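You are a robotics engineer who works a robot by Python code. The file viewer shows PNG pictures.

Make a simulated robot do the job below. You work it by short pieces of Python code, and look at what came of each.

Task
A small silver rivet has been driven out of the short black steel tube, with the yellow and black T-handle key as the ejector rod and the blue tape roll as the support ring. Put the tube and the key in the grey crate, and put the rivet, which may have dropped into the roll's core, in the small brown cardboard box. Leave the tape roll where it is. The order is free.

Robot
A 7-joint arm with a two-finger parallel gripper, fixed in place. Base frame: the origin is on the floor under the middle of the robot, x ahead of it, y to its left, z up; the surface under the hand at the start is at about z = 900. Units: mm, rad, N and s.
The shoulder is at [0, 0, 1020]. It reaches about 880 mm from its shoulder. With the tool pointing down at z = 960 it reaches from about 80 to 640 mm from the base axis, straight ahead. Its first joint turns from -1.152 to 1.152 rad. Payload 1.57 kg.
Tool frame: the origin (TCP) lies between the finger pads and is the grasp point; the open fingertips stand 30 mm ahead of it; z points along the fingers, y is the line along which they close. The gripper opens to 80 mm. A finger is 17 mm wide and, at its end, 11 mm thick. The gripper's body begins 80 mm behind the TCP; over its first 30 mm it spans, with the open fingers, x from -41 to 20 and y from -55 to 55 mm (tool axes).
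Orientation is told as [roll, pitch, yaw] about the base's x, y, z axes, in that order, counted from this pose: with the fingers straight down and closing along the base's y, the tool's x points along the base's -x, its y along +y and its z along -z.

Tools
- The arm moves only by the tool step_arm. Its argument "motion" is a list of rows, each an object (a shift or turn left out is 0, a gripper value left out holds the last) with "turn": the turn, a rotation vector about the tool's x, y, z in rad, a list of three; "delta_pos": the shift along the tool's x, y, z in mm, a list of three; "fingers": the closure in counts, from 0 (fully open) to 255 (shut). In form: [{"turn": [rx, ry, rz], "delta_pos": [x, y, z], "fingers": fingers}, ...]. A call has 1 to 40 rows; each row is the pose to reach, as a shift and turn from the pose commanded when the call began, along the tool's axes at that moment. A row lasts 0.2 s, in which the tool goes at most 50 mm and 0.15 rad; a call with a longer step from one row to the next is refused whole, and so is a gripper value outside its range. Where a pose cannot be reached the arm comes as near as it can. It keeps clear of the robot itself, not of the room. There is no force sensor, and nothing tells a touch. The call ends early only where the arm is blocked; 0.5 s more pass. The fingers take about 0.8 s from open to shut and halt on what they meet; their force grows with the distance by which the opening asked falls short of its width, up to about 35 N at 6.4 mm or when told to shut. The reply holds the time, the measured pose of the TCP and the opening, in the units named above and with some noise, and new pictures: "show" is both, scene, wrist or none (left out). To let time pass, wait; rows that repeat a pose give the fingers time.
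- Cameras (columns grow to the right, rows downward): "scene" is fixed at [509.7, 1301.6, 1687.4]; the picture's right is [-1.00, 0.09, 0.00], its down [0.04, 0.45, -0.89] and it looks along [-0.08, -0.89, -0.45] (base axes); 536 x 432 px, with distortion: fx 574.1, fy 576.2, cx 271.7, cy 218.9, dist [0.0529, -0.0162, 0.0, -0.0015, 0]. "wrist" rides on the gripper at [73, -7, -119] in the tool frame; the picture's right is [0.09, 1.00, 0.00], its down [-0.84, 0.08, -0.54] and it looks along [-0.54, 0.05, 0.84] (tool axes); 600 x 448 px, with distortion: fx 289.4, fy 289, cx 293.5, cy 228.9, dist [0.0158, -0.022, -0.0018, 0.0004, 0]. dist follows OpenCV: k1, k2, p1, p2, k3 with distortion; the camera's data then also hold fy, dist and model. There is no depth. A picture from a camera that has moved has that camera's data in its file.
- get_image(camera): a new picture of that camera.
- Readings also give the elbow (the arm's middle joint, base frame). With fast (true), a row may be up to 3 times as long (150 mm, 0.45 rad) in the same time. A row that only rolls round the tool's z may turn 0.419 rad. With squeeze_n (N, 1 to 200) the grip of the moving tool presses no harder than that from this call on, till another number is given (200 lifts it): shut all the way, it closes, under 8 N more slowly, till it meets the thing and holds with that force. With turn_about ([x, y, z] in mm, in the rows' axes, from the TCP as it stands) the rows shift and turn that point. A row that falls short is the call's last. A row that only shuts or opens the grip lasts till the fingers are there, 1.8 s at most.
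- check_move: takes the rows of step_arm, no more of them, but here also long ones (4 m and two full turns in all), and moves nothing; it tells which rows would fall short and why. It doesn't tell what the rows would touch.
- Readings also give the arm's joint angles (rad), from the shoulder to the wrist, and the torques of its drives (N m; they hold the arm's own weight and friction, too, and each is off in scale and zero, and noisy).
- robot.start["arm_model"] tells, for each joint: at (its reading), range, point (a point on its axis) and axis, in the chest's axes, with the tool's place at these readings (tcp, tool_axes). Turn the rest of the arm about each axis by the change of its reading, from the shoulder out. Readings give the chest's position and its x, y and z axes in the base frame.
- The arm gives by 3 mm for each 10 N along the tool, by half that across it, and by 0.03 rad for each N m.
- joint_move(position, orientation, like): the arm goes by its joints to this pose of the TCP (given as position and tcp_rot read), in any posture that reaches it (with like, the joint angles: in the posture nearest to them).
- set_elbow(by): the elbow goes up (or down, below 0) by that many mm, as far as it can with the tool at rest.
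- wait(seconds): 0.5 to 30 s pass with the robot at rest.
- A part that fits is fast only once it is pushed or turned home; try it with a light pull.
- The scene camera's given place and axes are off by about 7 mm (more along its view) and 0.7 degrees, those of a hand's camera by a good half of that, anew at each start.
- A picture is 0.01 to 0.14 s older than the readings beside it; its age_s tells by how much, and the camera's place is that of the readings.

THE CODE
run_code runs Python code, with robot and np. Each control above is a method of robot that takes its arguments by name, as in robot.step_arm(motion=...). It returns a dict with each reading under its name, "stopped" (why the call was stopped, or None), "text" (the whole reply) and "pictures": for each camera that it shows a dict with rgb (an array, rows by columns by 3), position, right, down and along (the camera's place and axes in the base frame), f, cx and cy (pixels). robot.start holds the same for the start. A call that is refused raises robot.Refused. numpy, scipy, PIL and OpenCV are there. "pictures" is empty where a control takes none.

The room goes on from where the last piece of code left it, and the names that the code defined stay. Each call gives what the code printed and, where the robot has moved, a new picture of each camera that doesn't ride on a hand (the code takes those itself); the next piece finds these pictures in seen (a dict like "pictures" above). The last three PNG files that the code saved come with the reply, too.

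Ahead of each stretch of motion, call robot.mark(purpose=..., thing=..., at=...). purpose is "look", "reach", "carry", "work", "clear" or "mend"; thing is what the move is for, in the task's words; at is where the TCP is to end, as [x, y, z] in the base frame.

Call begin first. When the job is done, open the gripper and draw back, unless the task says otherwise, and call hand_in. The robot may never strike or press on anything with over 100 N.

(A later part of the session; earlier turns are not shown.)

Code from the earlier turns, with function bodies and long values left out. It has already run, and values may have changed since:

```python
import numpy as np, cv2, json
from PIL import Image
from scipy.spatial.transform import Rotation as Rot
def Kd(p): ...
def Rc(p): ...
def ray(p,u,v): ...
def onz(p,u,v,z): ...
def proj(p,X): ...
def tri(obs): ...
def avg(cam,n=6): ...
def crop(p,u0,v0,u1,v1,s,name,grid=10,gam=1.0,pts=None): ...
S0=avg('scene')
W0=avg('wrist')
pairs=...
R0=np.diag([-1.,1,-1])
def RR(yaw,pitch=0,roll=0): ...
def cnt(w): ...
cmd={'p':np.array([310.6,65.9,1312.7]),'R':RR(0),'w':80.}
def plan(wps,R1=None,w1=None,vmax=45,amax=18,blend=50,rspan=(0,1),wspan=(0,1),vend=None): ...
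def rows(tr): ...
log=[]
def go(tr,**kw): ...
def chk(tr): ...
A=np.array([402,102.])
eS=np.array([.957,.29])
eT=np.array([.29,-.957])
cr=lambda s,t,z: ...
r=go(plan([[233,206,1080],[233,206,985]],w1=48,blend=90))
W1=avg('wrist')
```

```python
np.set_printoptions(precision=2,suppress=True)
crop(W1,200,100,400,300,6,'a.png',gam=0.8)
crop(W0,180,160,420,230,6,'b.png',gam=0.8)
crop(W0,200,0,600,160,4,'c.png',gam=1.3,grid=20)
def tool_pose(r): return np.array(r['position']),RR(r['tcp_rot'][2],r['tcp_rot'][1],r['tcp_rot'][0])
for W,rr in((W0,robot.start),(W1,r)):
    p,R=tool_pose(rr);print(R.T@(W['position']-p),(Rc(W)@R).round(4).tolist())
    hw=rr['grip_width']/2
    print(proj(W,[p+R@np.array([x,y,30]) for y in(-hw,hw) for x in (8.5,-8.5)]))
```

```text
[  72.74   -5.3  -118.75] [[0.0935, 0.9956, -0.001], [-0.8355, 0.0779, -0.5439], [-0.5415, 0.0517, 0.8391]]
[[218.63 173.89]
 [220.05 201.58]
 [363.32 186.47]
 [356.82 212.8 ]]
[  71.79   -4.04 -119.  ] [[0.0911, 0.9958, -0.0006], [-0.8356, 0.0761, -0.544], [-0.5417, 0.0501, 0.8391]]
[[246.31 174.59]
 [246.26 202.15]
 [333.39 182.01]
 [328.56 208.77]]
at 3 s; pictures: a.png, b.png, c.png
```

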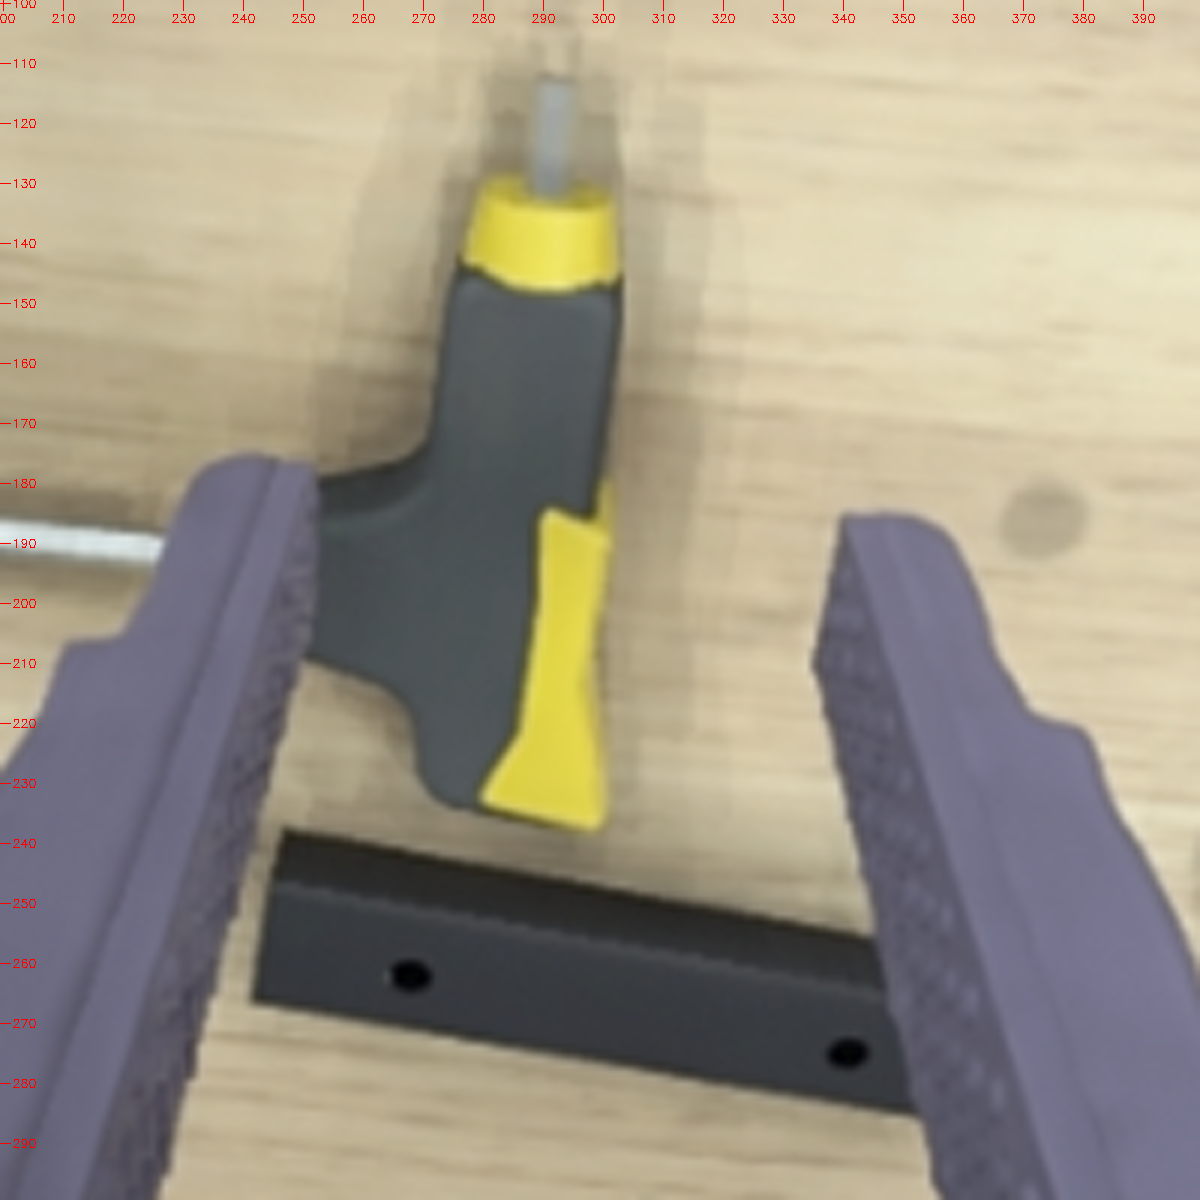

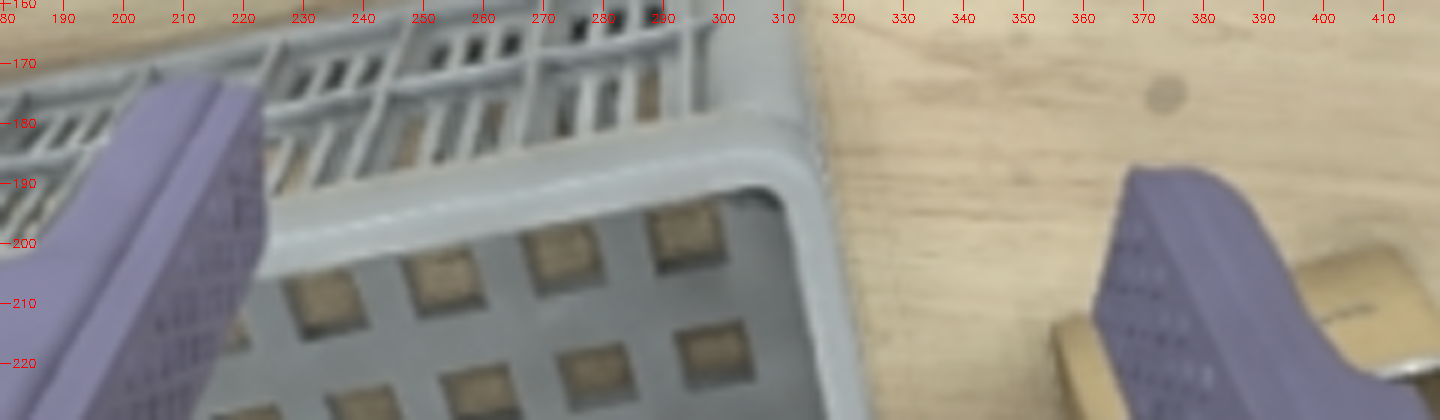

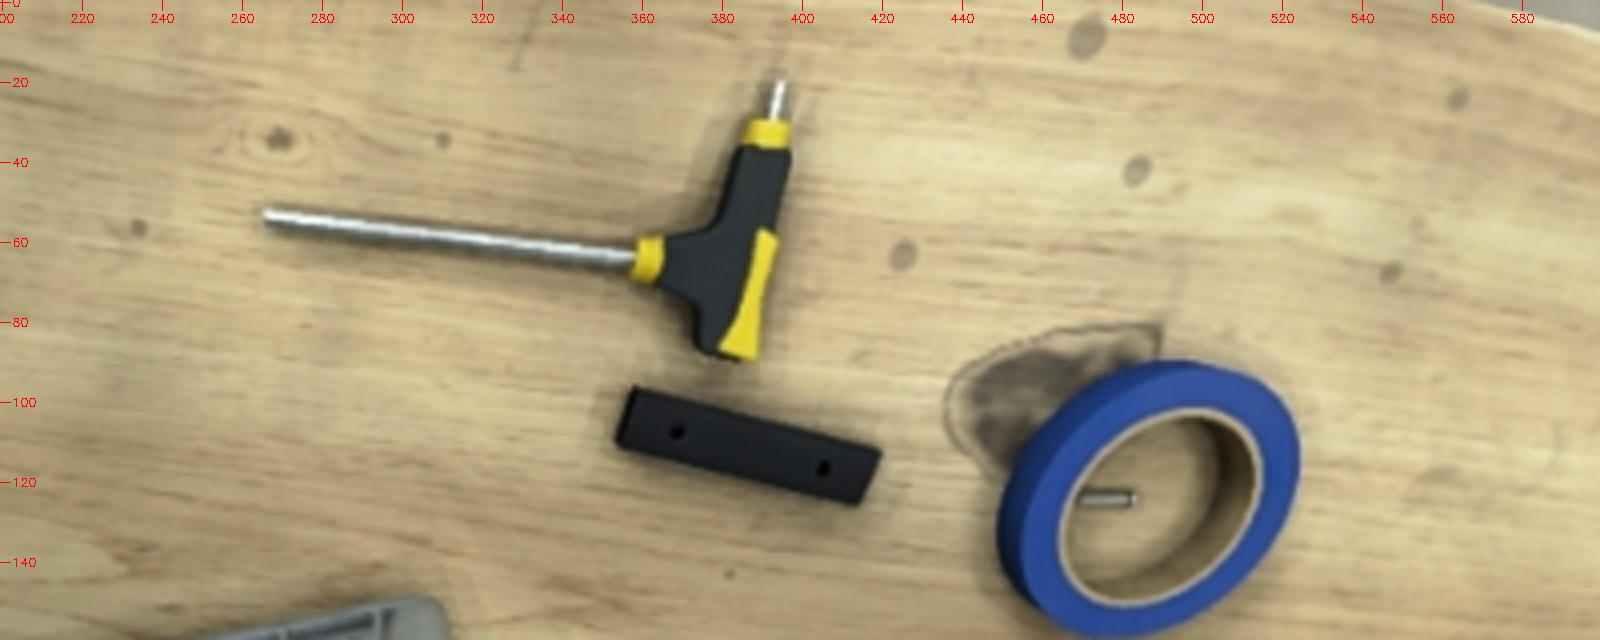

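```python
from scipy.optimize import least_squares
for i in range(3):
    q=robot.get_image(camera='wrist');print(q['pictures']['wrist']['position'],[k for k in q if k not in('pictures',)])
print(robot.start['pictures']['wrist']['position'])
# nominal mount as used in the picture data
Mc=np.array([[0.0935,0.9956,0.0],[-0.8355,0.0779,-0.5439],[-0.5415,0.0517,0.8391]]);U,_,Vt=np.linalg.svd(Mc);Mc=U@Vt
def corr(p,x):
    q=dict(p);R=Rc(p);q['position']=np.array(p['position'])+R.T@Mc@x[:3]
    R2=Rot.from_rotvec(x[3:6]).as_matrix()@R;q['right'],q['down'],q['along']=R2;return q
def ortho(p,z,x0,x1,y0,y1,res=1.):
    xs=np.arange(x0,x1,res);ys=np.arange(y0,y1,res);X,Y=np.meshgrid(xs,ys,indexing='ij')
    P=np.c_[X.ravel(),Y.ravel(),np.full(X.size,z)]
    uv=proj(p,P).reshape(len(xs),len(ys),2).astype(np.float32)
    dep=((P-p['position'])@Rc(p)[2]).reshape(len(xs),len(ys));Pc=(P-p['position'])@Rc(p).T
    bad=(dep<10)|((np.hypot(Pc[:,0],Pc[:,1])/Pc[:,2]).reshape(dep.shape)>1.4);uv[bad]=-50
    return cv2.remap(p['rgb'],uv[...,0],uv[...,1],cv2.INTER_CUBIC),uv
def woodmask(im):
    h=cv2.cvtColor(cv2.GaussianBlur(im,(0,0),1),cv2.COLOR_RGB2HSV)
    return (h[...,0]>12)&(h[...,0]<30)&(h[...,1]>25)&(h[...,1]<115)&(h[...,2]>95)
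def match(pa,pb,z=897,box=(140,470,-50,520),hw=18,sr=9,step=18,excl=[],th=0.8):
    a,ua=ortho(pa,z,*box);b,ub=ortho(pb,z,*box)
    def hp(im):
        g=cv2.cvtColor(im,cv2.COLOR_RGB2GRAY).astype(np.float32);return cv2.GaussianBlur(g,(0,0),1.3)-cv2.GaussianBlur(g,(0,0),6)
    ga,gb=hp(a),hp(b);ma,mb=woodmask(a),woodmask(b);out=[]
    m=hw+sr
    for i in range(m,a.shape[0]-m,step):
        for j in range(m,a.shape[1]-m,step):
            if any(np.hypot(i+box[0]-e[0],j+box[2]-e[1])<e[2] for e in excl):continue
            if ma[i-m:i+m,j-m:j+m].mean()<.995 or mb[i-m:i+m,j-m:j+m].mean()<.995: continue
            c=cv2.matchTemplate(gb[i-m:i+m+1,j-m:j+m+1],ga[i-hw:i+hw+1,j-hw:j+hw+1],cv2.TM_CCOEFF_NORMED)
            k,l=np.unravel_index(c.argmax(),c.shape)
            if c.max()<th or k in(0,2*sr) or l in(0,2*sr):continue
            ck=c[k-1,l]-2*c[k,l]+c[k+1,l];cl=c[k,l-1]-2*c[k,l]+c[k,l+1]
            if cl>-0.008 or ck>-0.008: continue
            dk=k-sr+.5*(c[k-1,l]-c[k+1,l])/ck;dl=l-sr+.5*(c[k,l-1]-c[k,l+1])/cl
            out.append((proj(pa,[i+box[0],j+box[2],z])[0],proj(pb,[i+dk+box[0],j+dl+box[2],z])[0]))
    return out
M01=match(W0,W1,excl=[(330,405,70)]);print(len(M01))
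tips=[(40.05,[(223,174.5),(224.3,200),(368,187.5),(361.7,211)]),(24.05,[(251.5,176.5),(252.3,202),(339.8,185.3),(335,210)])]
C0=np.array([72.3,-5,-119.])
def fit(sets):
    def res(x):
        o=[]
        for pa,pb,M in sets:
            a,b=corr(pa,x),corr(pb,x)
            for ua,ub in M: o+=list((onz(a,*ua,x[6])-onz(b,*ub,x[6]))[:2]/0.7)
        tc=dict(W0);tc['position']=C0+x[:3];tc['right'],tc['down'],tc['along']=Rot.from_rotvec(x[3:6]).as_matrix()@Mc
        for hw,uv in tips:
            o+=list((proj(tc,[[s*x[7],y,30] for y in(-hw,hw) for s in(1,-1)])-np.array(uv)).ravel()/0.7)
        o+=list(x[:3]/3)+list(x[3:6]/0.006)+[(x[7]-8.5)/1]
        return np.array(o)
    s=least_squares(res,np.r_[np.zeros(6),897,8.5],loss='soft_l1',x_scale=[1,1,1,.003,.003,.003,1,1])
    print('t',s.x[:3],'rot deg',np.degrees(s.x[3:6]),'table',s.x[6],'halfw',s.x[7],'rms',np.sqrt(np.mean(s.fun**2)),'sd',np.sqrt(np.diag(np.linalg.inv(s.jac.T@s.jac))));return s.x
X=fit([(W0,W1,M01)])
a,b=corr(W0,X),corr(W1,X)
for n,ua,ub in [('h1',(368.8,107.4),(267.9,262.1)),('h2',(405.3,116.6),(340.7,275)),('stub',(394.7,19.5),(292.3,112.5)),('ycorner',(388.7,89.5),(299.5,237.7)),('ynotch',(389.3,56.3),(290.5,184.3)),('riv',(482.5,124.2),(489,278.3))]: print(n,*tri([(a,*ua),(b,*ub)]))
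for uv in [(275.5,148),(303,150),(271.5,170),(300,175)]: print(onz(b,*uv,X[6]+12))
```

```text
[ 161.4  201.5 1103.7] ['stopped', 'text', 'taken']
[ 161.4  201.5 1103.7] ['stopped', 'text', 'taken']
[ 161.4  201.5 1103.7] ['stopped', 'text', 'taken']
[ 238.2   60.5 1431.7]
73
t [ 0.26 -1.48  1.22] rot deg [0.22 0.42 0.09] table 895.8010310919664 halfw 7.772155958366999 rms 0.3789069605341071 sd [0.39 0.37 0.67 0.   0.   0.   0.67 0.19]
h1 [321.35 190.41 911.24] [0.4, 0.4]
h2 [329.92 254.96 911.77] [0.1, 0.1]
stub [200.21 201.19 906.45] [0.3, 0.3]
ycorner [291.28 214.78 914.8 ] [0.1, 0.1]
ynotch [246.38 203.77 914.1 ] [0.4, 0.4]
riv [332.36 398.   899.35] [0.5, 0.5]
[223.75 191.93 907.8 ]
[223.47 210.66 907.8 ]
[239.71 189.93 907.8 ]
[241.66 210.42 907.8 ]
at 3 s; pictures: none, as the robot has not moved
```

```python
robot.mark(purpose='reach',thing='yellow and black T-handle key',at=[232,200.5,929])
tr=plan([[232,200.5,955],[232,200.5,929]],R1=RR(-0.03),w1=42,blend=20,amax=10,vend=6,rspan=(0,.7))
tr.append((tr[-1][0],tr[-1][1],0))
r=go(tr)
W2=avg('wrist',4);crop(W2,0,0,600,448,2,'a.png',grid=50)
```

```text
6 rows; cmd [232.  200.5 929. ] | stopped None
t: 4.5
position: [231.7, 201.2, 929.7]
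tcp_rot: [0.0, -0.001, -0.031]
grip_width: 21.7
joint angles: [-0.714, 0.093, 0.271, 2.136, 0.0, 0.642, 0.747]
joint torques: [-0.42, -4.34, -4.11, -2.17, 0.03, -0.28, 0.01]
elbow: [80.1, 74.5, 1366.6]
joints allow a turn about the tool's z of: [2.269, -3.665]
chest position: [-1.1, 0.7, 1020.2]
chest axes: [[1.0, 0.0, 0.0], [0.0, 1.0, 0.0001], [0.0, -0.0001, 1.0]]
at 5 s; pictures: scene, a.png
```

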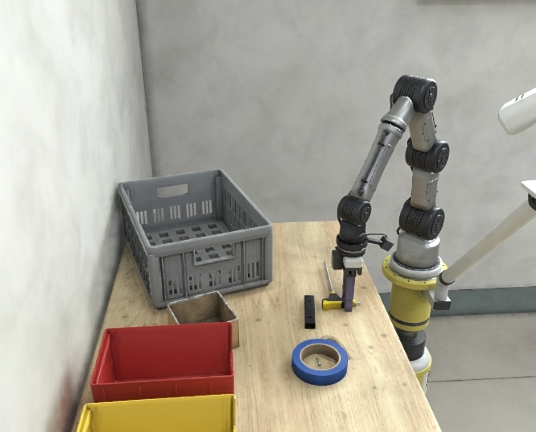

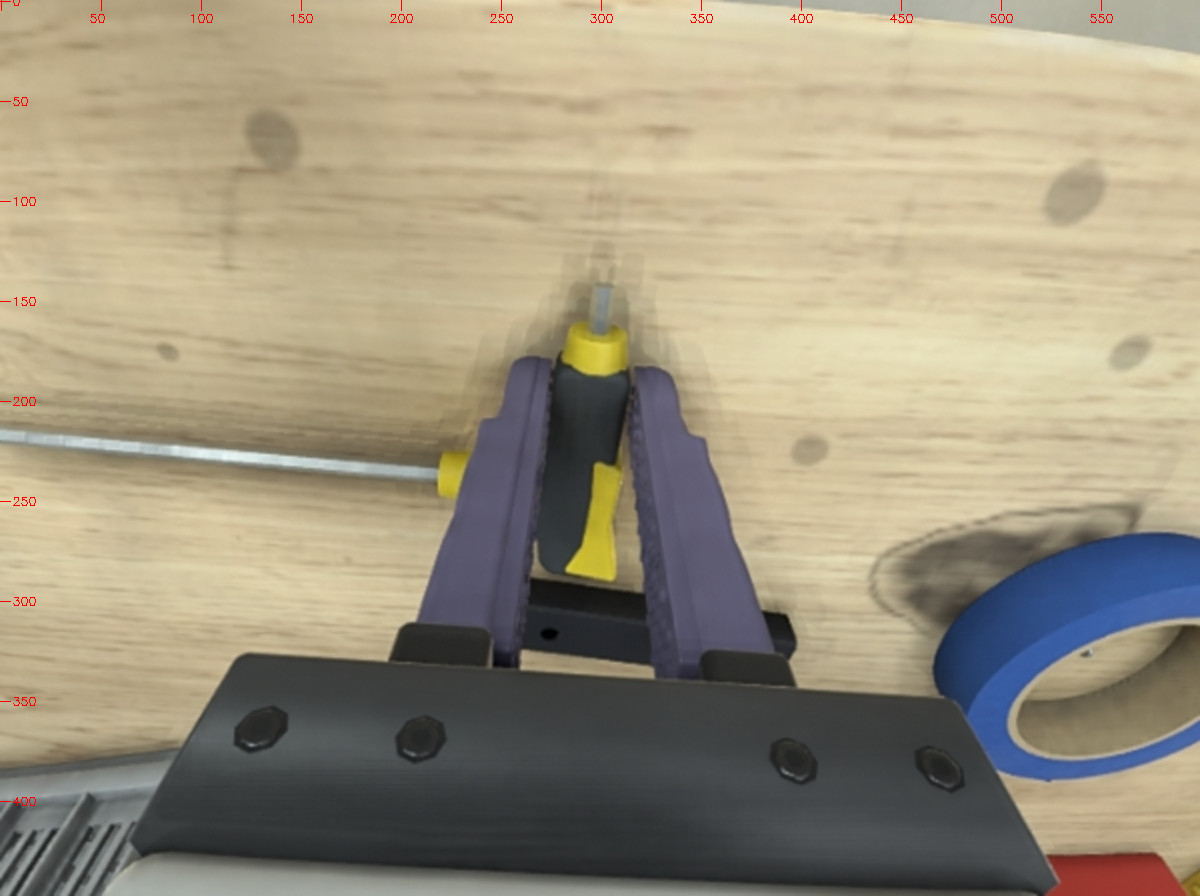

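```python
A=np.array([404,97.])
tr=plan([[236,199,1128],cr(143,95,1122),cr(143,95,1000)],R1=RR(0.27),blend=[110,50],rspan=(.2,.75))
c=robot.check_move(motion=rows(tr))['text'];print(c)
if 'every row' in c:
    robot.mark(purpose='carry',thing='yellow and black T-handle key',at=[float(v) for v in cr(143,95,938)])
    r=go(tr)
    W3=avg('wrist',4);crop(W3,0,0,600,448,2,'a.png',grid=50)
```

```text
every row is in reach
17 rows; cmd [ 568.4    47.56 1000.  ] | stopped None
t: 8.3
position: [568.4, 47.9, 998.0]
tcp_rot: [0.004, -0.001, 0.265]
grip_width: 0.2
joint angles: [-0.082, 0.775, 0.017, 1.023, 0.003, 1.326, -0.183]
joint torques: [-0.07, -13.31, -8.64, -4.07, -0.02, -0.09, 0.04]
elbow: [281.1, 21.2, 1258.9]
joints allow a turn about the tool's z of: [3.142, -2.793]
chest position: [-1.1, 0.7, 1020.2]
chest axes: [[1.0, 0.0, 0.0], [0.0, 1.0, 0.0], [0.0, 0.0, 1.0]]
at 8 s; pictures: scene, a.png
```

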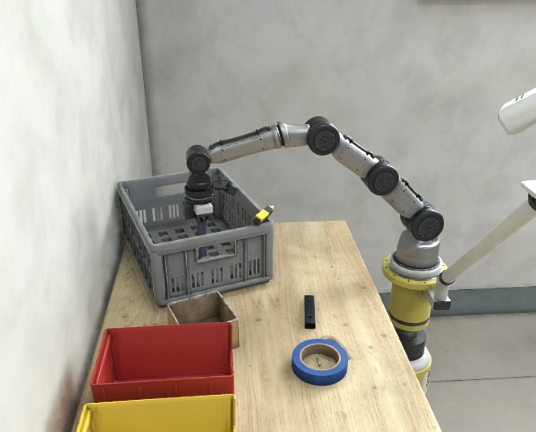

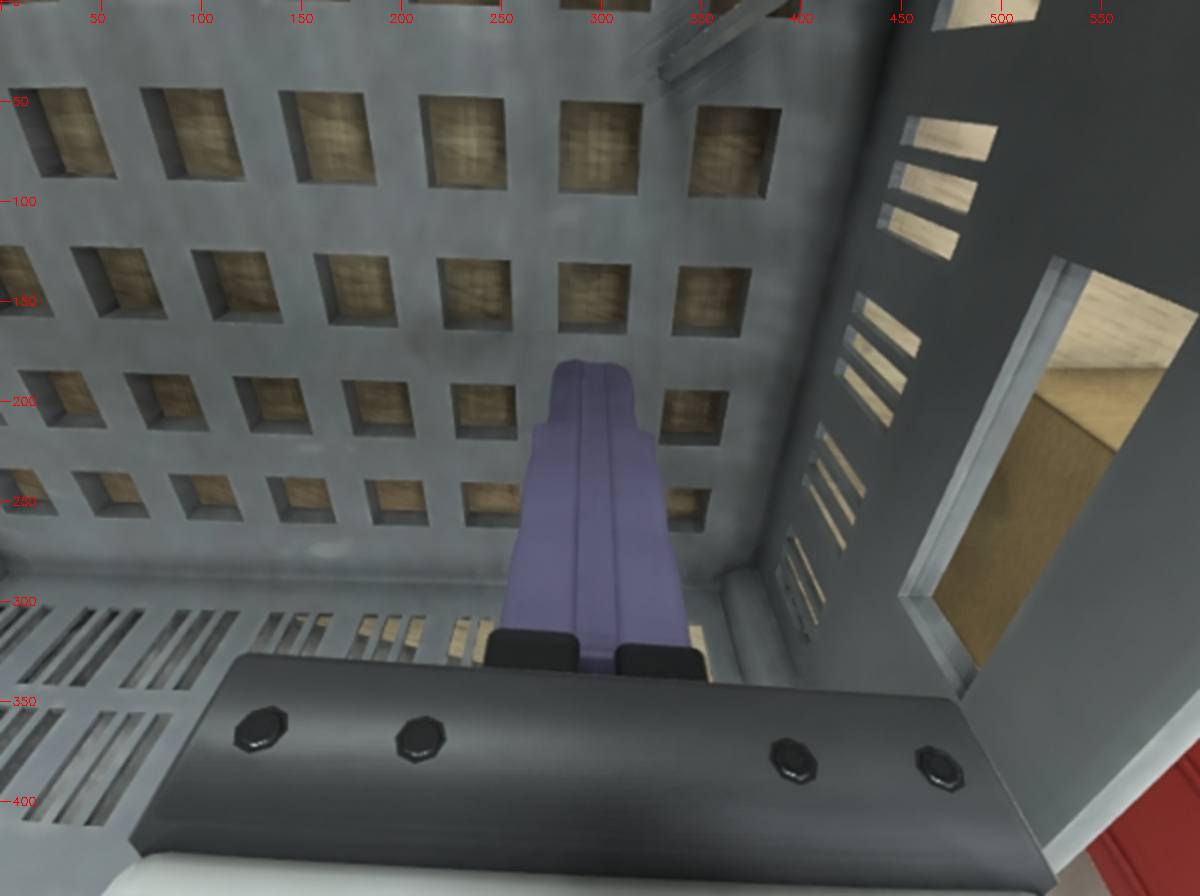

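```python
S3=avg('scene',8)
crop(S3,200,170,300,300,9,'a.png',gam=0.8)
crop(W3,280,0,520,120,5,'b.png',gam=0.6)
d=np.abs(S3['rgb'].astype(int)-S0['rgb'].astype(int)).sum(2)
Image.fromarray(np.clip(d*3,0,255).astype(np.uint8)).resize((1072,864)).save('c.png')
```

```text
at 8 s; pictures: a.png, b.png, c.png
```

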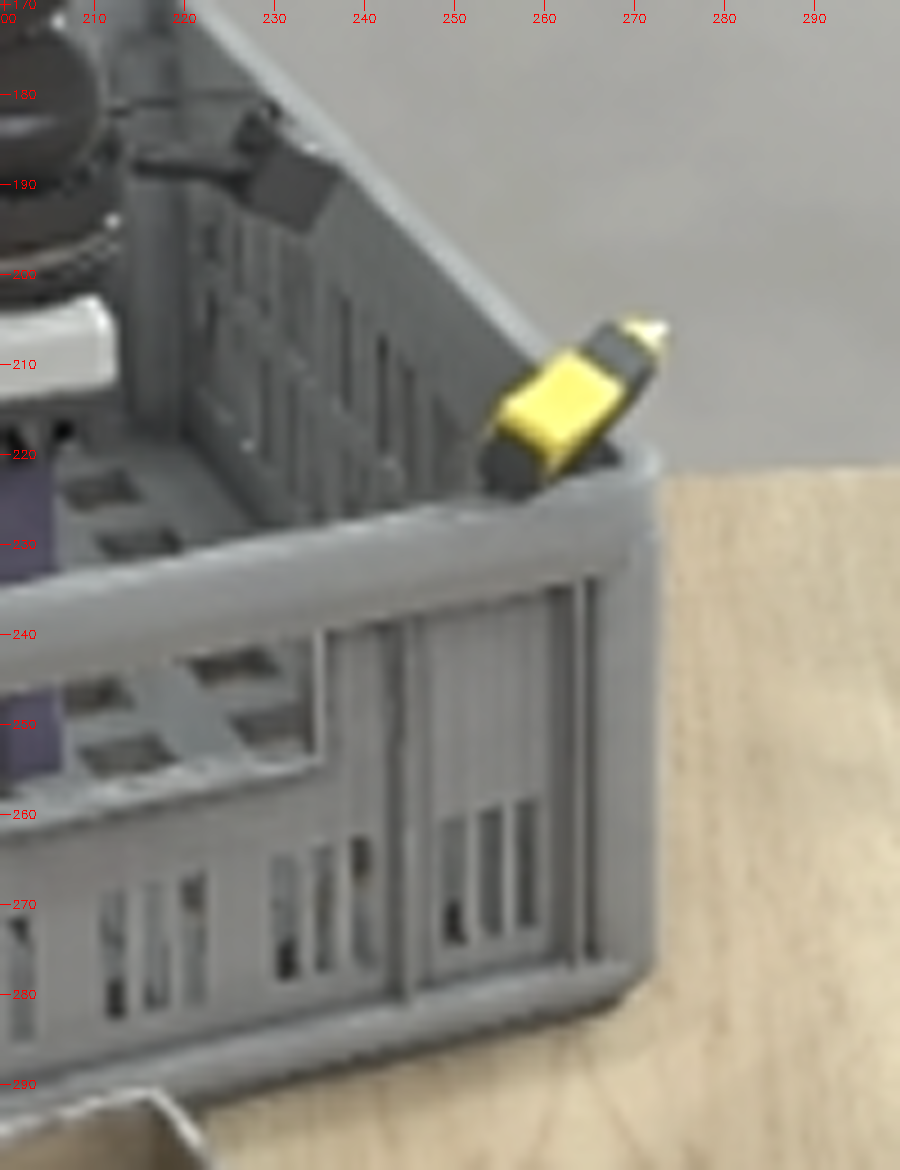

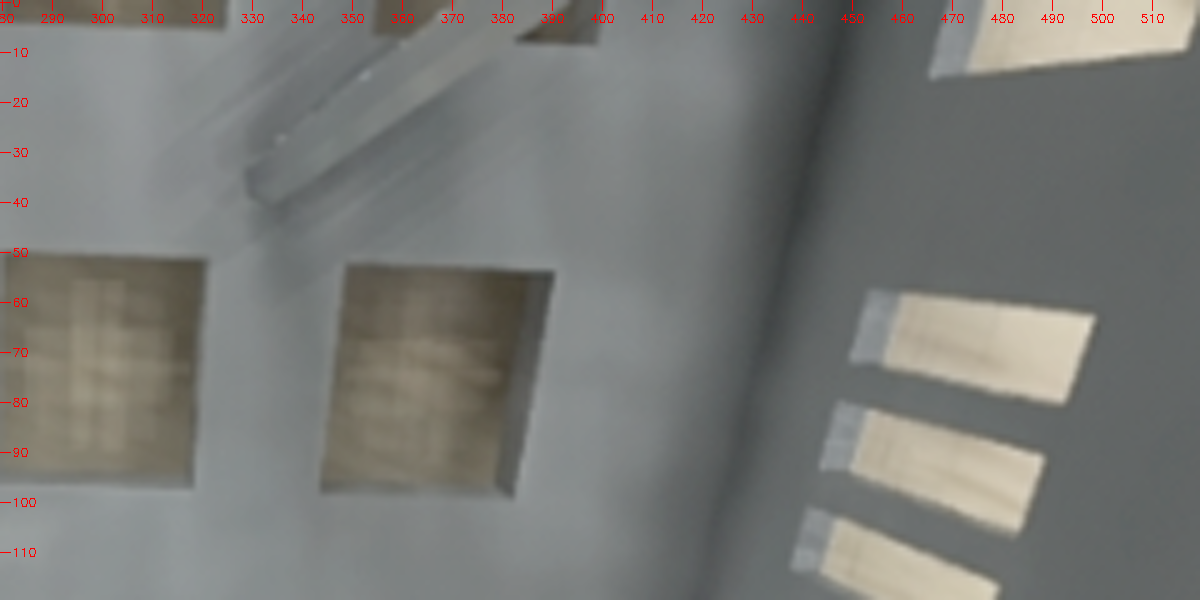

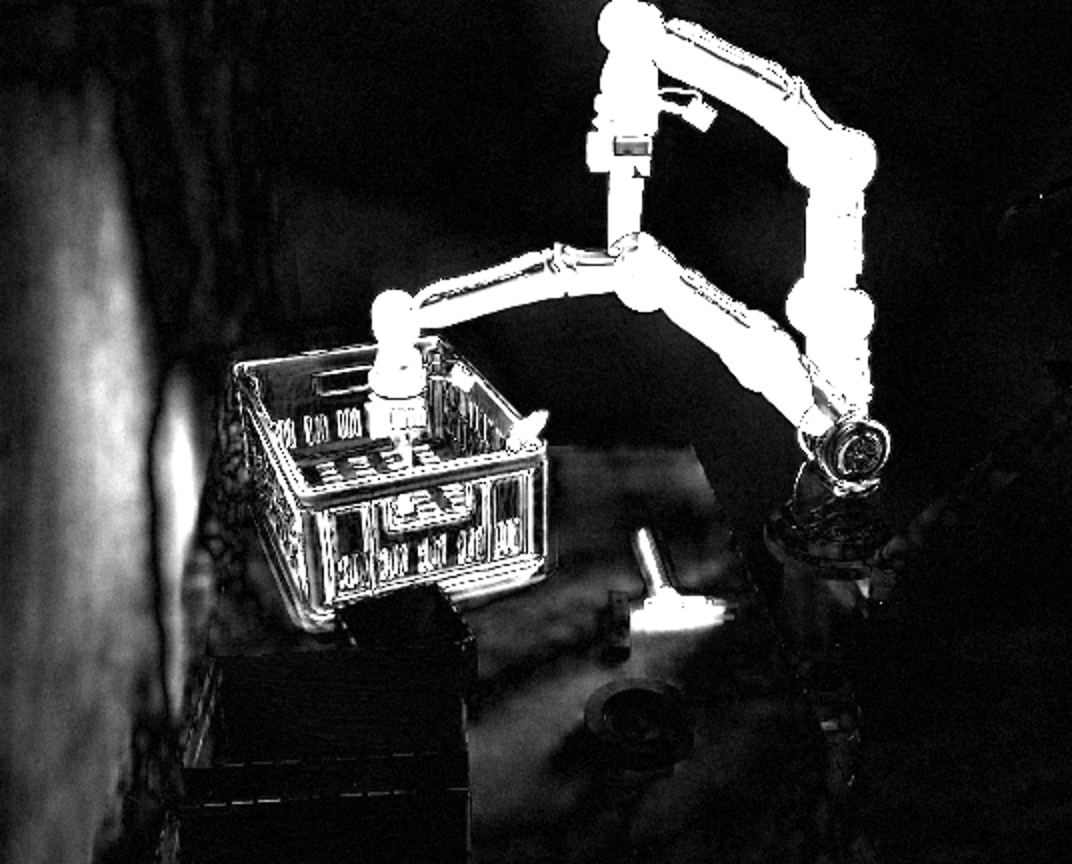

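```python
w3=corr(W3,X);w0=corr(W0,X)
for z in (900,905,910):
    p=[onz(w3,*uv,z) for uv in [(390,54),(3.7,43.7),(355,244)]]
    q=[onz(w0,*uv,z) for uv in [(294,198),(233.5,210),(306.5,254),(202,271)]]
    p2=[onz(w3,*uv,z) for uv in [(348.6,52.4),(3.7,43.7),(374.5,134),(362.7,195.5),(355,244),(344,98)]]
    print(z,'W3 long pitch',np.linalg.norm(p2[0]-p2[1])/5,'short',np.linalg.norm(p[0]-p[2])/3,'hole',np.linalg.norm(p[0]-p2[0]),np.linalg.norm(p2[5]-p2[0]),'| W0',np.linalg.norm(q[3]-q[2])/6,np.linalg.norm(q[0]-q[2])/3, 'dir',(p2[1]-p2[0])/np.linalg.norm(p2[0]-p2[1]),(q[3]-q[2])/np.linalg.norm(q[3]-q[2]))
print('tip',onz(w3,332,36,906))
print('hole ctr now',onz(w3,366.5,75.5,904),'before',onz(w0,298,218,904),onz(w0,294,198,904))
# scene offset from known points
for n,ua,us in [('A',(312,187),(270,223.5)),('B',(65,235),(220,169.5)),('C',(337,321),(149,247))]: print(n,*tri([(w0,*ua),(S0,*us)]))
crop(S0,105,155,285,320,5,'a.png',gam=0.8);crop(S3,105,155,285,320,5,'b.png',gam=0.8)
crop(S3,245,198,280,232,28,'c.png',gam=0.8,grid=5)
```

```text
900 W3 long pitch 44.1710234861704 short 49.83326025310597 hole 26.40724333147733 26.60517248702955 | W0 42.86921012499681 49.24663524741796 dir [ 0.32 -0.95  0.  ] [ 0.3  -0.96  0.  ]
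905 W3 long pitch 43.14749777904423 short 48.6785298684924 hole 25.795337827124126 25.988680591804986 | W0 42.46515190858626 48.782467432236096 dir [ 0.32 -0.95  0.  ] [ 0.3  -0.96  0.  ]
910 W3 long pitch 42.12397207191807 short 47.52379948387877 hole 25.18343232277088 25.372188696580317 | W0 42.06109369217571 48.31829961705423 dir [ 0.32 -0.95  0.  ] [ 0.3  -0.96  0.  ]
tip [490.21  41.39 906.  ]
hole ctr now [501.77  71.33 904.  ] before [551.07  94.07 904.  ] [504.79  81.3  904.  ]
A [ 402.66   97.72 1065.81] [1.0, 1.0]
B [ 517.44 -268.62 1062.77] [3.6, 3.6]
C [ 676.26  180.21 1063.39] [0.6, 0.6]
at 8 s; pictures: a.png, b.png, c.png
```

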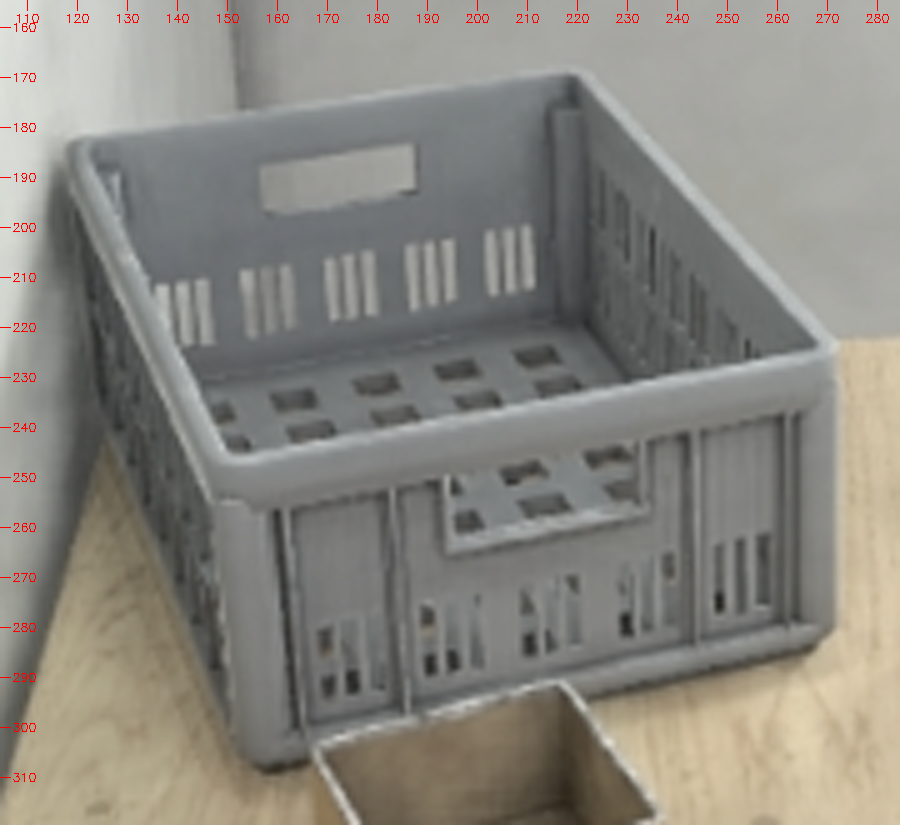

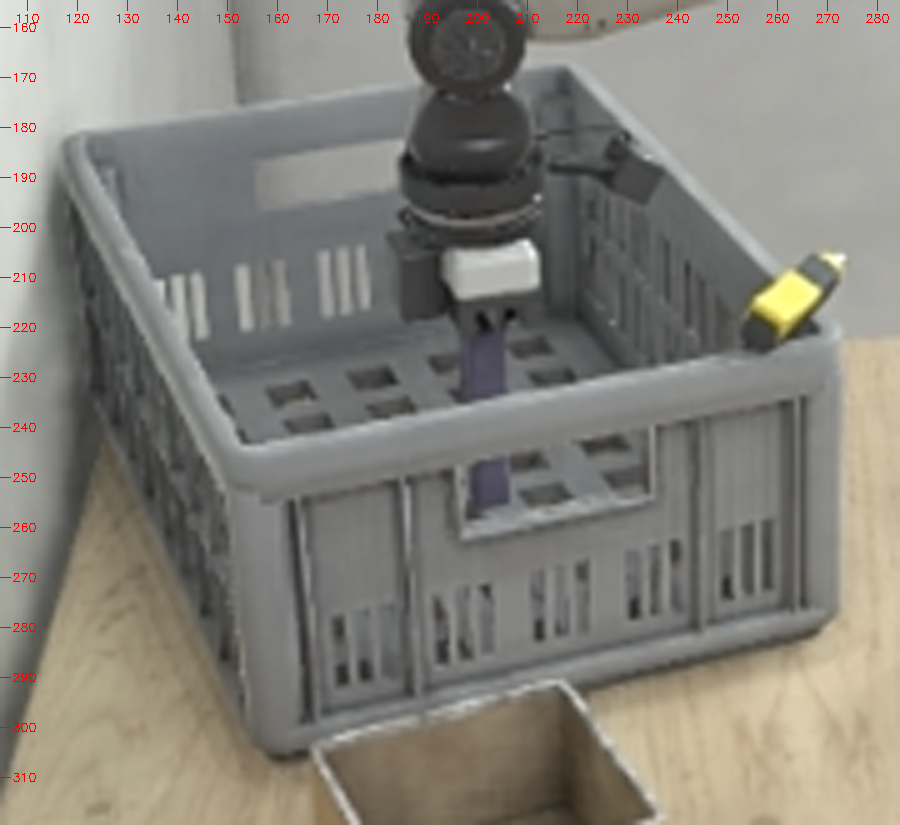

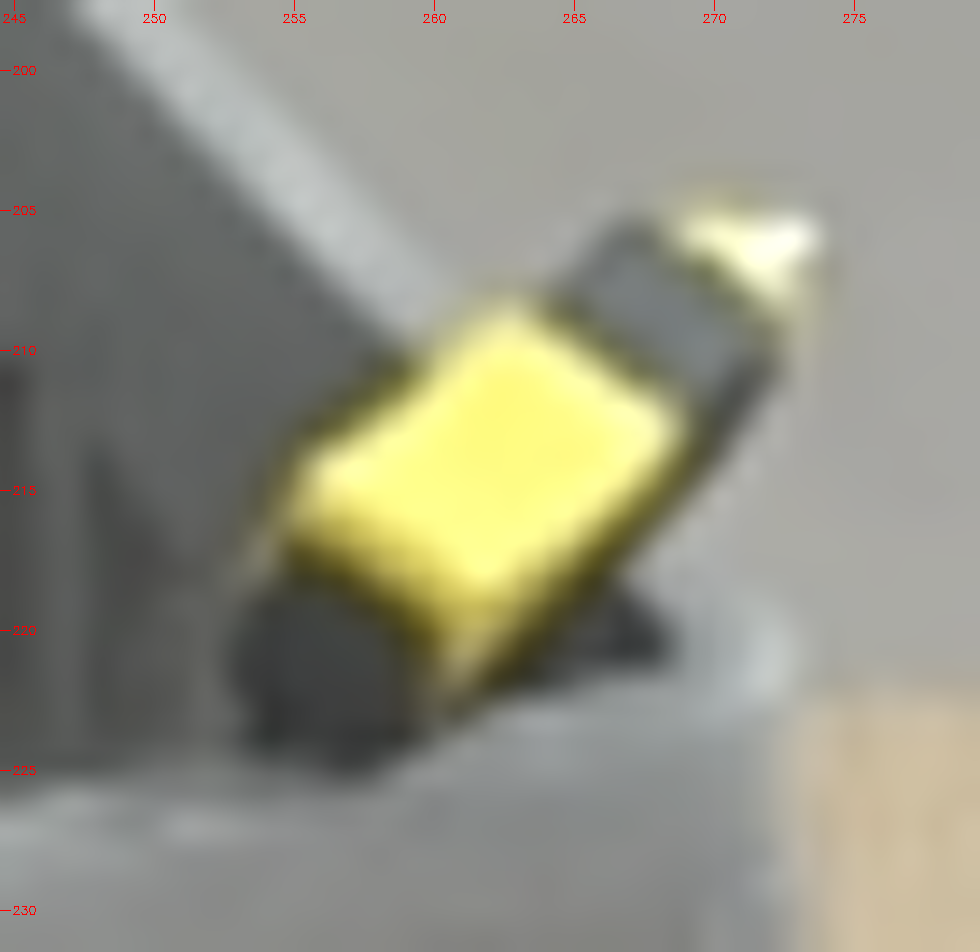

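```python
w1=corr(W1,X)
print('tip on table',*tri([(w0,265.3,53.5),(w1,35,171.5)]))
o,_=ortho(w0,906,180,310,0,230,0.25);Image.fromarray(o).save('a.png')
o,_=ortho(corr(W2,X),906,180,310,0,230,0.25);Image.fromarray(o).save('b.png')
# scene bias near the crate corner
bias=np.array([270,223.5])-proj(S0,[402.7,97.7,1065.8])[0];print('bias',bias)
tip=onz(w3,332,36,907)
# key frame: a along the shaft from the tip, b along the handle toward the stub, c normal
def keypts(rv,abc,tip=tip):
    R=Rot.from_rotvec(rv).as_matrix();return tip+np.array(abc,float)@R.T
obs=[((192,15,0),(265.8,210.5)),((186,-30,0),(256.5,221)),((187,38,0),(270,207.5)),((196,-26,0),(258.5,216.3))]
def res(rv):
    o=[]
    for abc,uv in obs:o+=list(proj(S3,keypts(rv,abc))[0]+bias-uv)
    q=proj(w3,keypts(rv,[[0,0,0],[30,0,0]]));dq=q[1]-q[0];dq/=np.linalg.norm(dq);e=np.array([49,-36])/np.hypot(49,36)
    o.append((dq[0]*e[1]-dq[1]*e[0])/0.03);return np.array(o)
u=np.array([-.35,.12,.93]);h=np.array([-.5,-.85,0]);h-=h@u*u;h/=np.linalg.norm(h);u/=np.linalg.norm(u)
s=least_squares(res,Rot.from_matrix(np.c_[u,h,np.cross(u,h)]).as_rotvec());RK=Rot.from_rotvec(s.x).as_matrix()
print(s.fun,'u',RK[:,0],'h',RK[:,1],'n',RK[:,2]);print(keypts(s.x,[[0,0,0],[130,0,0],[183,0,0],[183,-30,0],[183,60,0]]))
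```

```text
tip on table [260.13  13.51 899.92] [0.2, 0.2]
bias [0.4  0.18]
[-0.52  1.01 -0.29 -0.34 -1.53  2.01  0.05  0.51  2.01] u [-0.37  0.18  0.91] h [-0.49 -0.87 -0.03] n [ 0.78 -0.46  0.42]
[[ 490.26   41.3   907.  ]
 [ 441.64   65.28 1025.16]
 [ 421.82   75.06 1073.33]
 [ 436.65  101.12 1074.14]
 [ 392.14   22.94 1071.69]]
at 8 s; pictures: a.png, b.png
```

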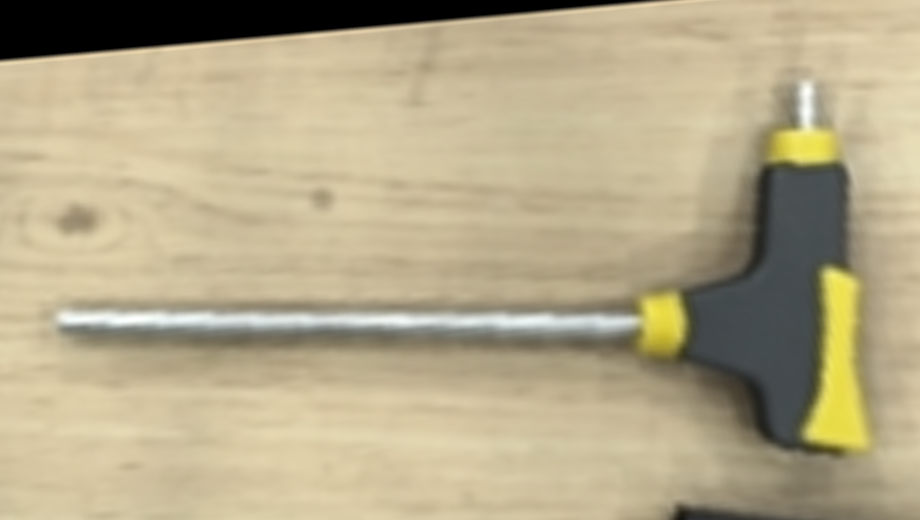

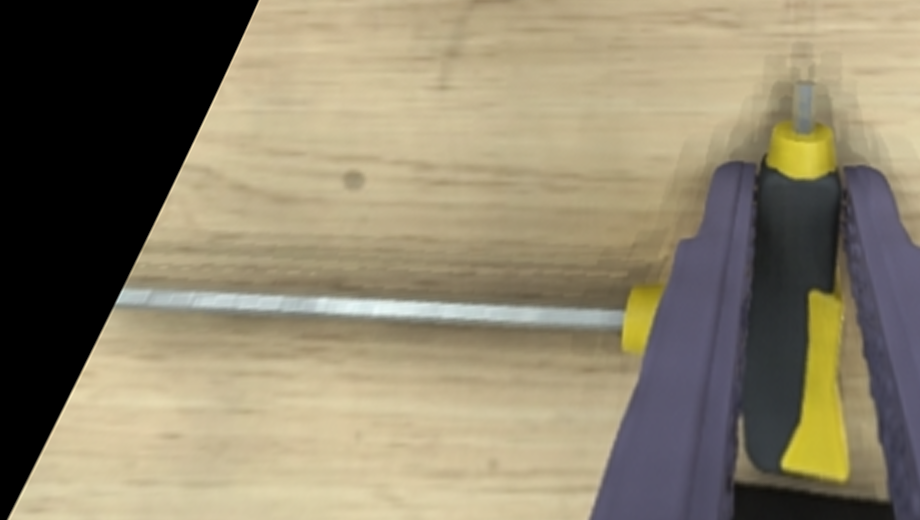

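```python
A=np.array([402.,86.5]);eT=np.array([.32,-.947]);eS=np.array([.947,.32])
st=lambda p:np.array([(np.array(p)[:2]-A)@eS,(np.array(p)[:2]-A)@eT,p[2]])
print('wall foot',[st(onz(w3,*uv,906)) for uv in[(445,20),(427,100),(400,190),(250,290),(50,288)]])
print('holes',[st(onz(w3,*uv,906)) for uv in[(348.6,52.4),(390,54),(344,98),(339,132),(335,167),(333,194)]])
def toolR(u,n,h,th):
    z=-(np.cos(th)*u+np.sin(th)*n);y=-h;return np.c_[np.cross(y,z),y,z]
Rg=toolR(RK[:,0],RK[:,2],RK[:,1],np.radians(47));print(Rg,np.linalg.det(Rg))
G=keypts(s.x,[120,0,0]);Pg=G-18*Rg[:,2];Ppre=Pg-55*Rg[:,2];print(G,st(G),Pg,Ppre)
tr=plan([[525,42,1080],Ppre],R1=Rg,w1=22,blend=50,vmax=35)
chk(tr);chk([(Pg,Rg,22)])
for s_,t_,tilt in[(118,185,.44),(166,185,.44),(118,185,.52)]:
    Rf=RR(np.arctan2(eT[1],eT[0]),-tilt);Gf=cr(s_,t_,922);print(Rf[:,2]);chk([(Gf-18*Rf[:,2],Rf,0)])
```

```text
wall foot [array([ 59.13,   5.46, 906.  ]), array([102.74,   4.01, 906.  ]), array([168.72,   6.71, 906.  ]), array([282.92, 131.54, 906.  ]), array([287.33, 332.8 , 906.  ])]
holes [array([ 77.21,  59.86, 906.  ]), array([ 77.31,  34.2 , 906.  ]), array([103.06,  59.45, 906.  ]), array([125.2,  60.2, 906. ]), array([151.13,  60.2 , 906.  ]), array([173.75,  59.35, 906.  ])]
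[[-0.81  0.49 -0.32]
 [ 0.45  0.87  0.21]
 [ 0.38  0.03 -0.92]] 1.0000000000000007
[ 445.38   63.43 1016.07] [  33.7    35.72 1016.07] [ 451.11   59.65 1032.7 ] [ 468.64   48.07 1083.53]
every row is in reach
every row is in reach
[ 0.14 -0.4  -0.9 ]
every row is in reach
[ 0.14 -0.4  -0.9 ]
every row is in reach
[ 0.16 -0.47 -0.87]
every row is in reach
at 8 s; pictures: scene
```

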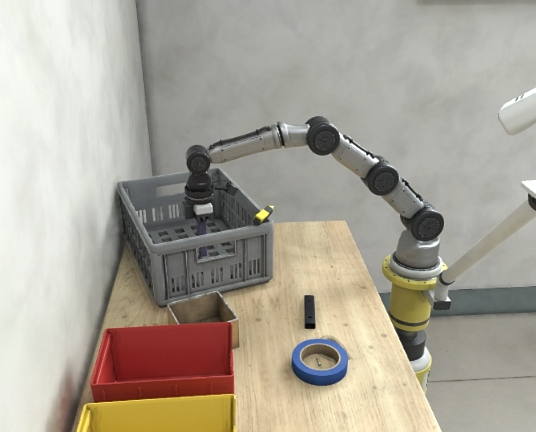

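```python
robot.mark(purpose='mend',thing='yellow and black T-handle key',at=[float(v) for v in Pg])
r=go(tr)
W4=avg('wrist',4);w4=corr(W4,X)
pts=proj(w4,keypts(s.x,[[a,0,0] for a in(0,30,60,90,120,146,158,187)]+[[187,-30,0],[187,60,0]]))
crop(W4,0,0,600,448,2,'a.png',grid=50,pts=pts,gam=0.8)
```

```text
9 rows; cmd [ 468.64   48.07 1083.53] | stopped None
t: 11.0
position: [468.4, 46.3, 1083.3]
tcp_rot: [0.028, 0.392, -0.508]
grip_width: 22.3
joint angles: [-0.002, 0.667, -0.026, 1.056, 0.216, 1.773, 0.524]
joint torques: [-0.59, -12.09, -7.65, -3.7, 0.06, 0.21, -0.03]
elbow: [249.7, 1.2, 1297.3]
joints allow a turn about the tool's z of: [2.443, -3.491]
chest position: [-1.1, 0.7, 1020.2]
chest axes: [[1.0, 0.0, 0.0], [0.0, 1.0, 0.0], [0.0, 0.0, 1.0]]
at 11 s; pictures: scene, a.png
```

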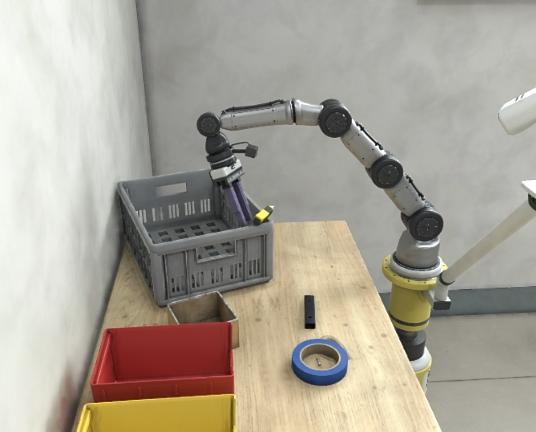

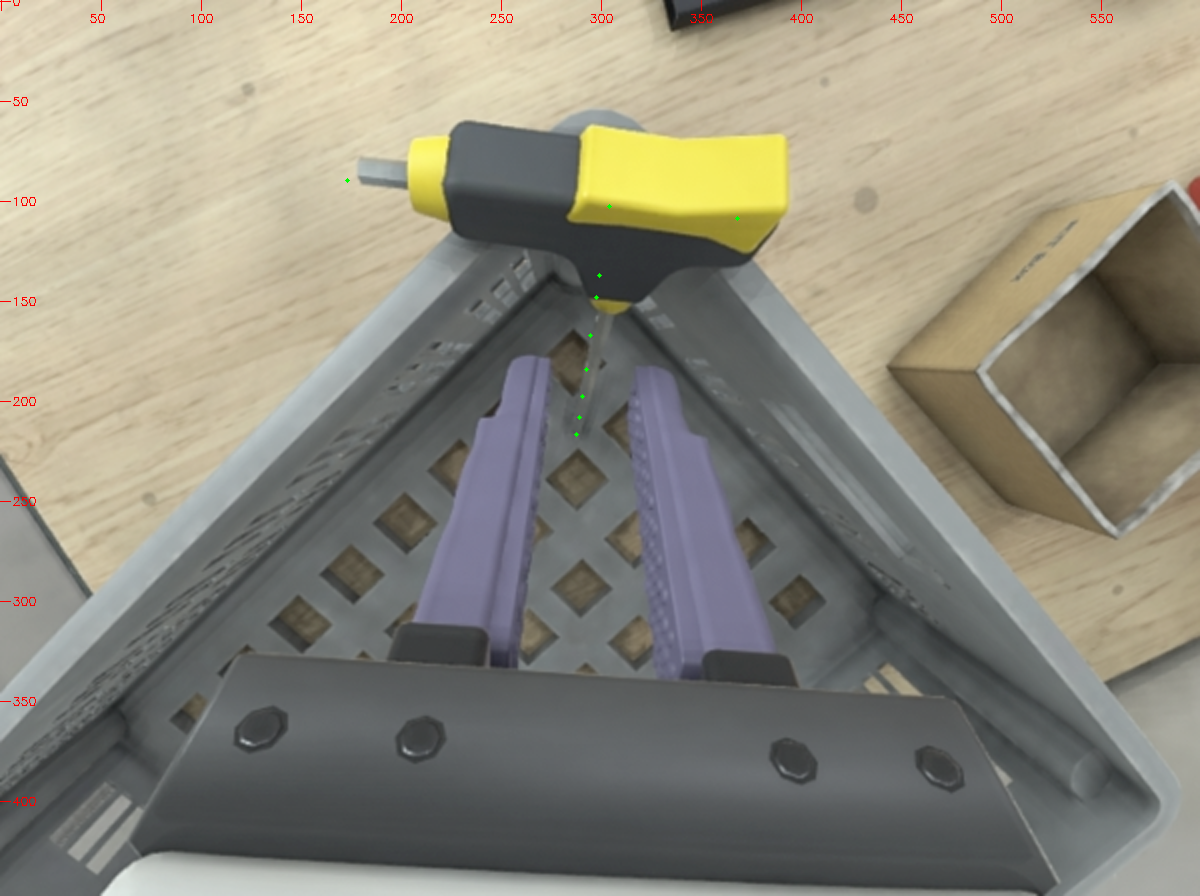

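```python
crop(W4,160,40,420,260,5,'a.png',gam=0.6)
print('tip',*tri([(w3,332,36),(w4,289,217.5)]))
S4=avg('scene',6);S4b=dict(S4)
print('yellow fat corner',*tri([(w4,391,68),(S4,261.8-bias[0],219-bias[1])]),*tri([(w4,390,101),(S4,255.3-bias[0],214.7-bias[1])]))
print('yellow notch',*tri([(w4,292,63),(S4,268.8-bias[0],212.8-bias[1])]),*tri([(w4,290,102),(S4,262.7-bias[0],208.5-bias[1])]))
print('rim inner',[st(onz(w4,*uv,1065)) for uv in[(235,130),(100,262),(366,143),(470,263),(577,400)]])
print('box',[tri([(w0,*a),(w4,*b)]) for a,b in[((362.5,233),(491,186)),((424,220),(586,92)),((370,274),(559,266))]])
```

```text
tip [490.79  41.5  910.76] [0.7, 0.7]
yellow fat corner [ 423.85  113.9  1086.7 ] [0.6, 0.6] [ 437.41  105.33 1094.34] [0.3, 0.3]
yellow notch [ 404.1    76.41 1083.41] [0.5, 0.5] [ 418.73   67.96 1091.22] [1.2, 1.2]
rim inner [array([  -1.74,   47.92, 1065.  ]), array([  -3.26,  148.77, 1065.  ]), array([  48.93,    3.13, 1065.  ]), array([ 140.94,    2.41, 1065.  ]), array([ 273.08,    5.65, 1065.  ])]
box [(array([531.76, 214.82, 973.16]), [0.3, 0.3]), (array([493.02, 320.99, 970.94]), [0.9, 0.9]), (array([630.65, 252.36, 974.93]), [0.3, 0.3])]
at 11 s; pictures: a.png
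```

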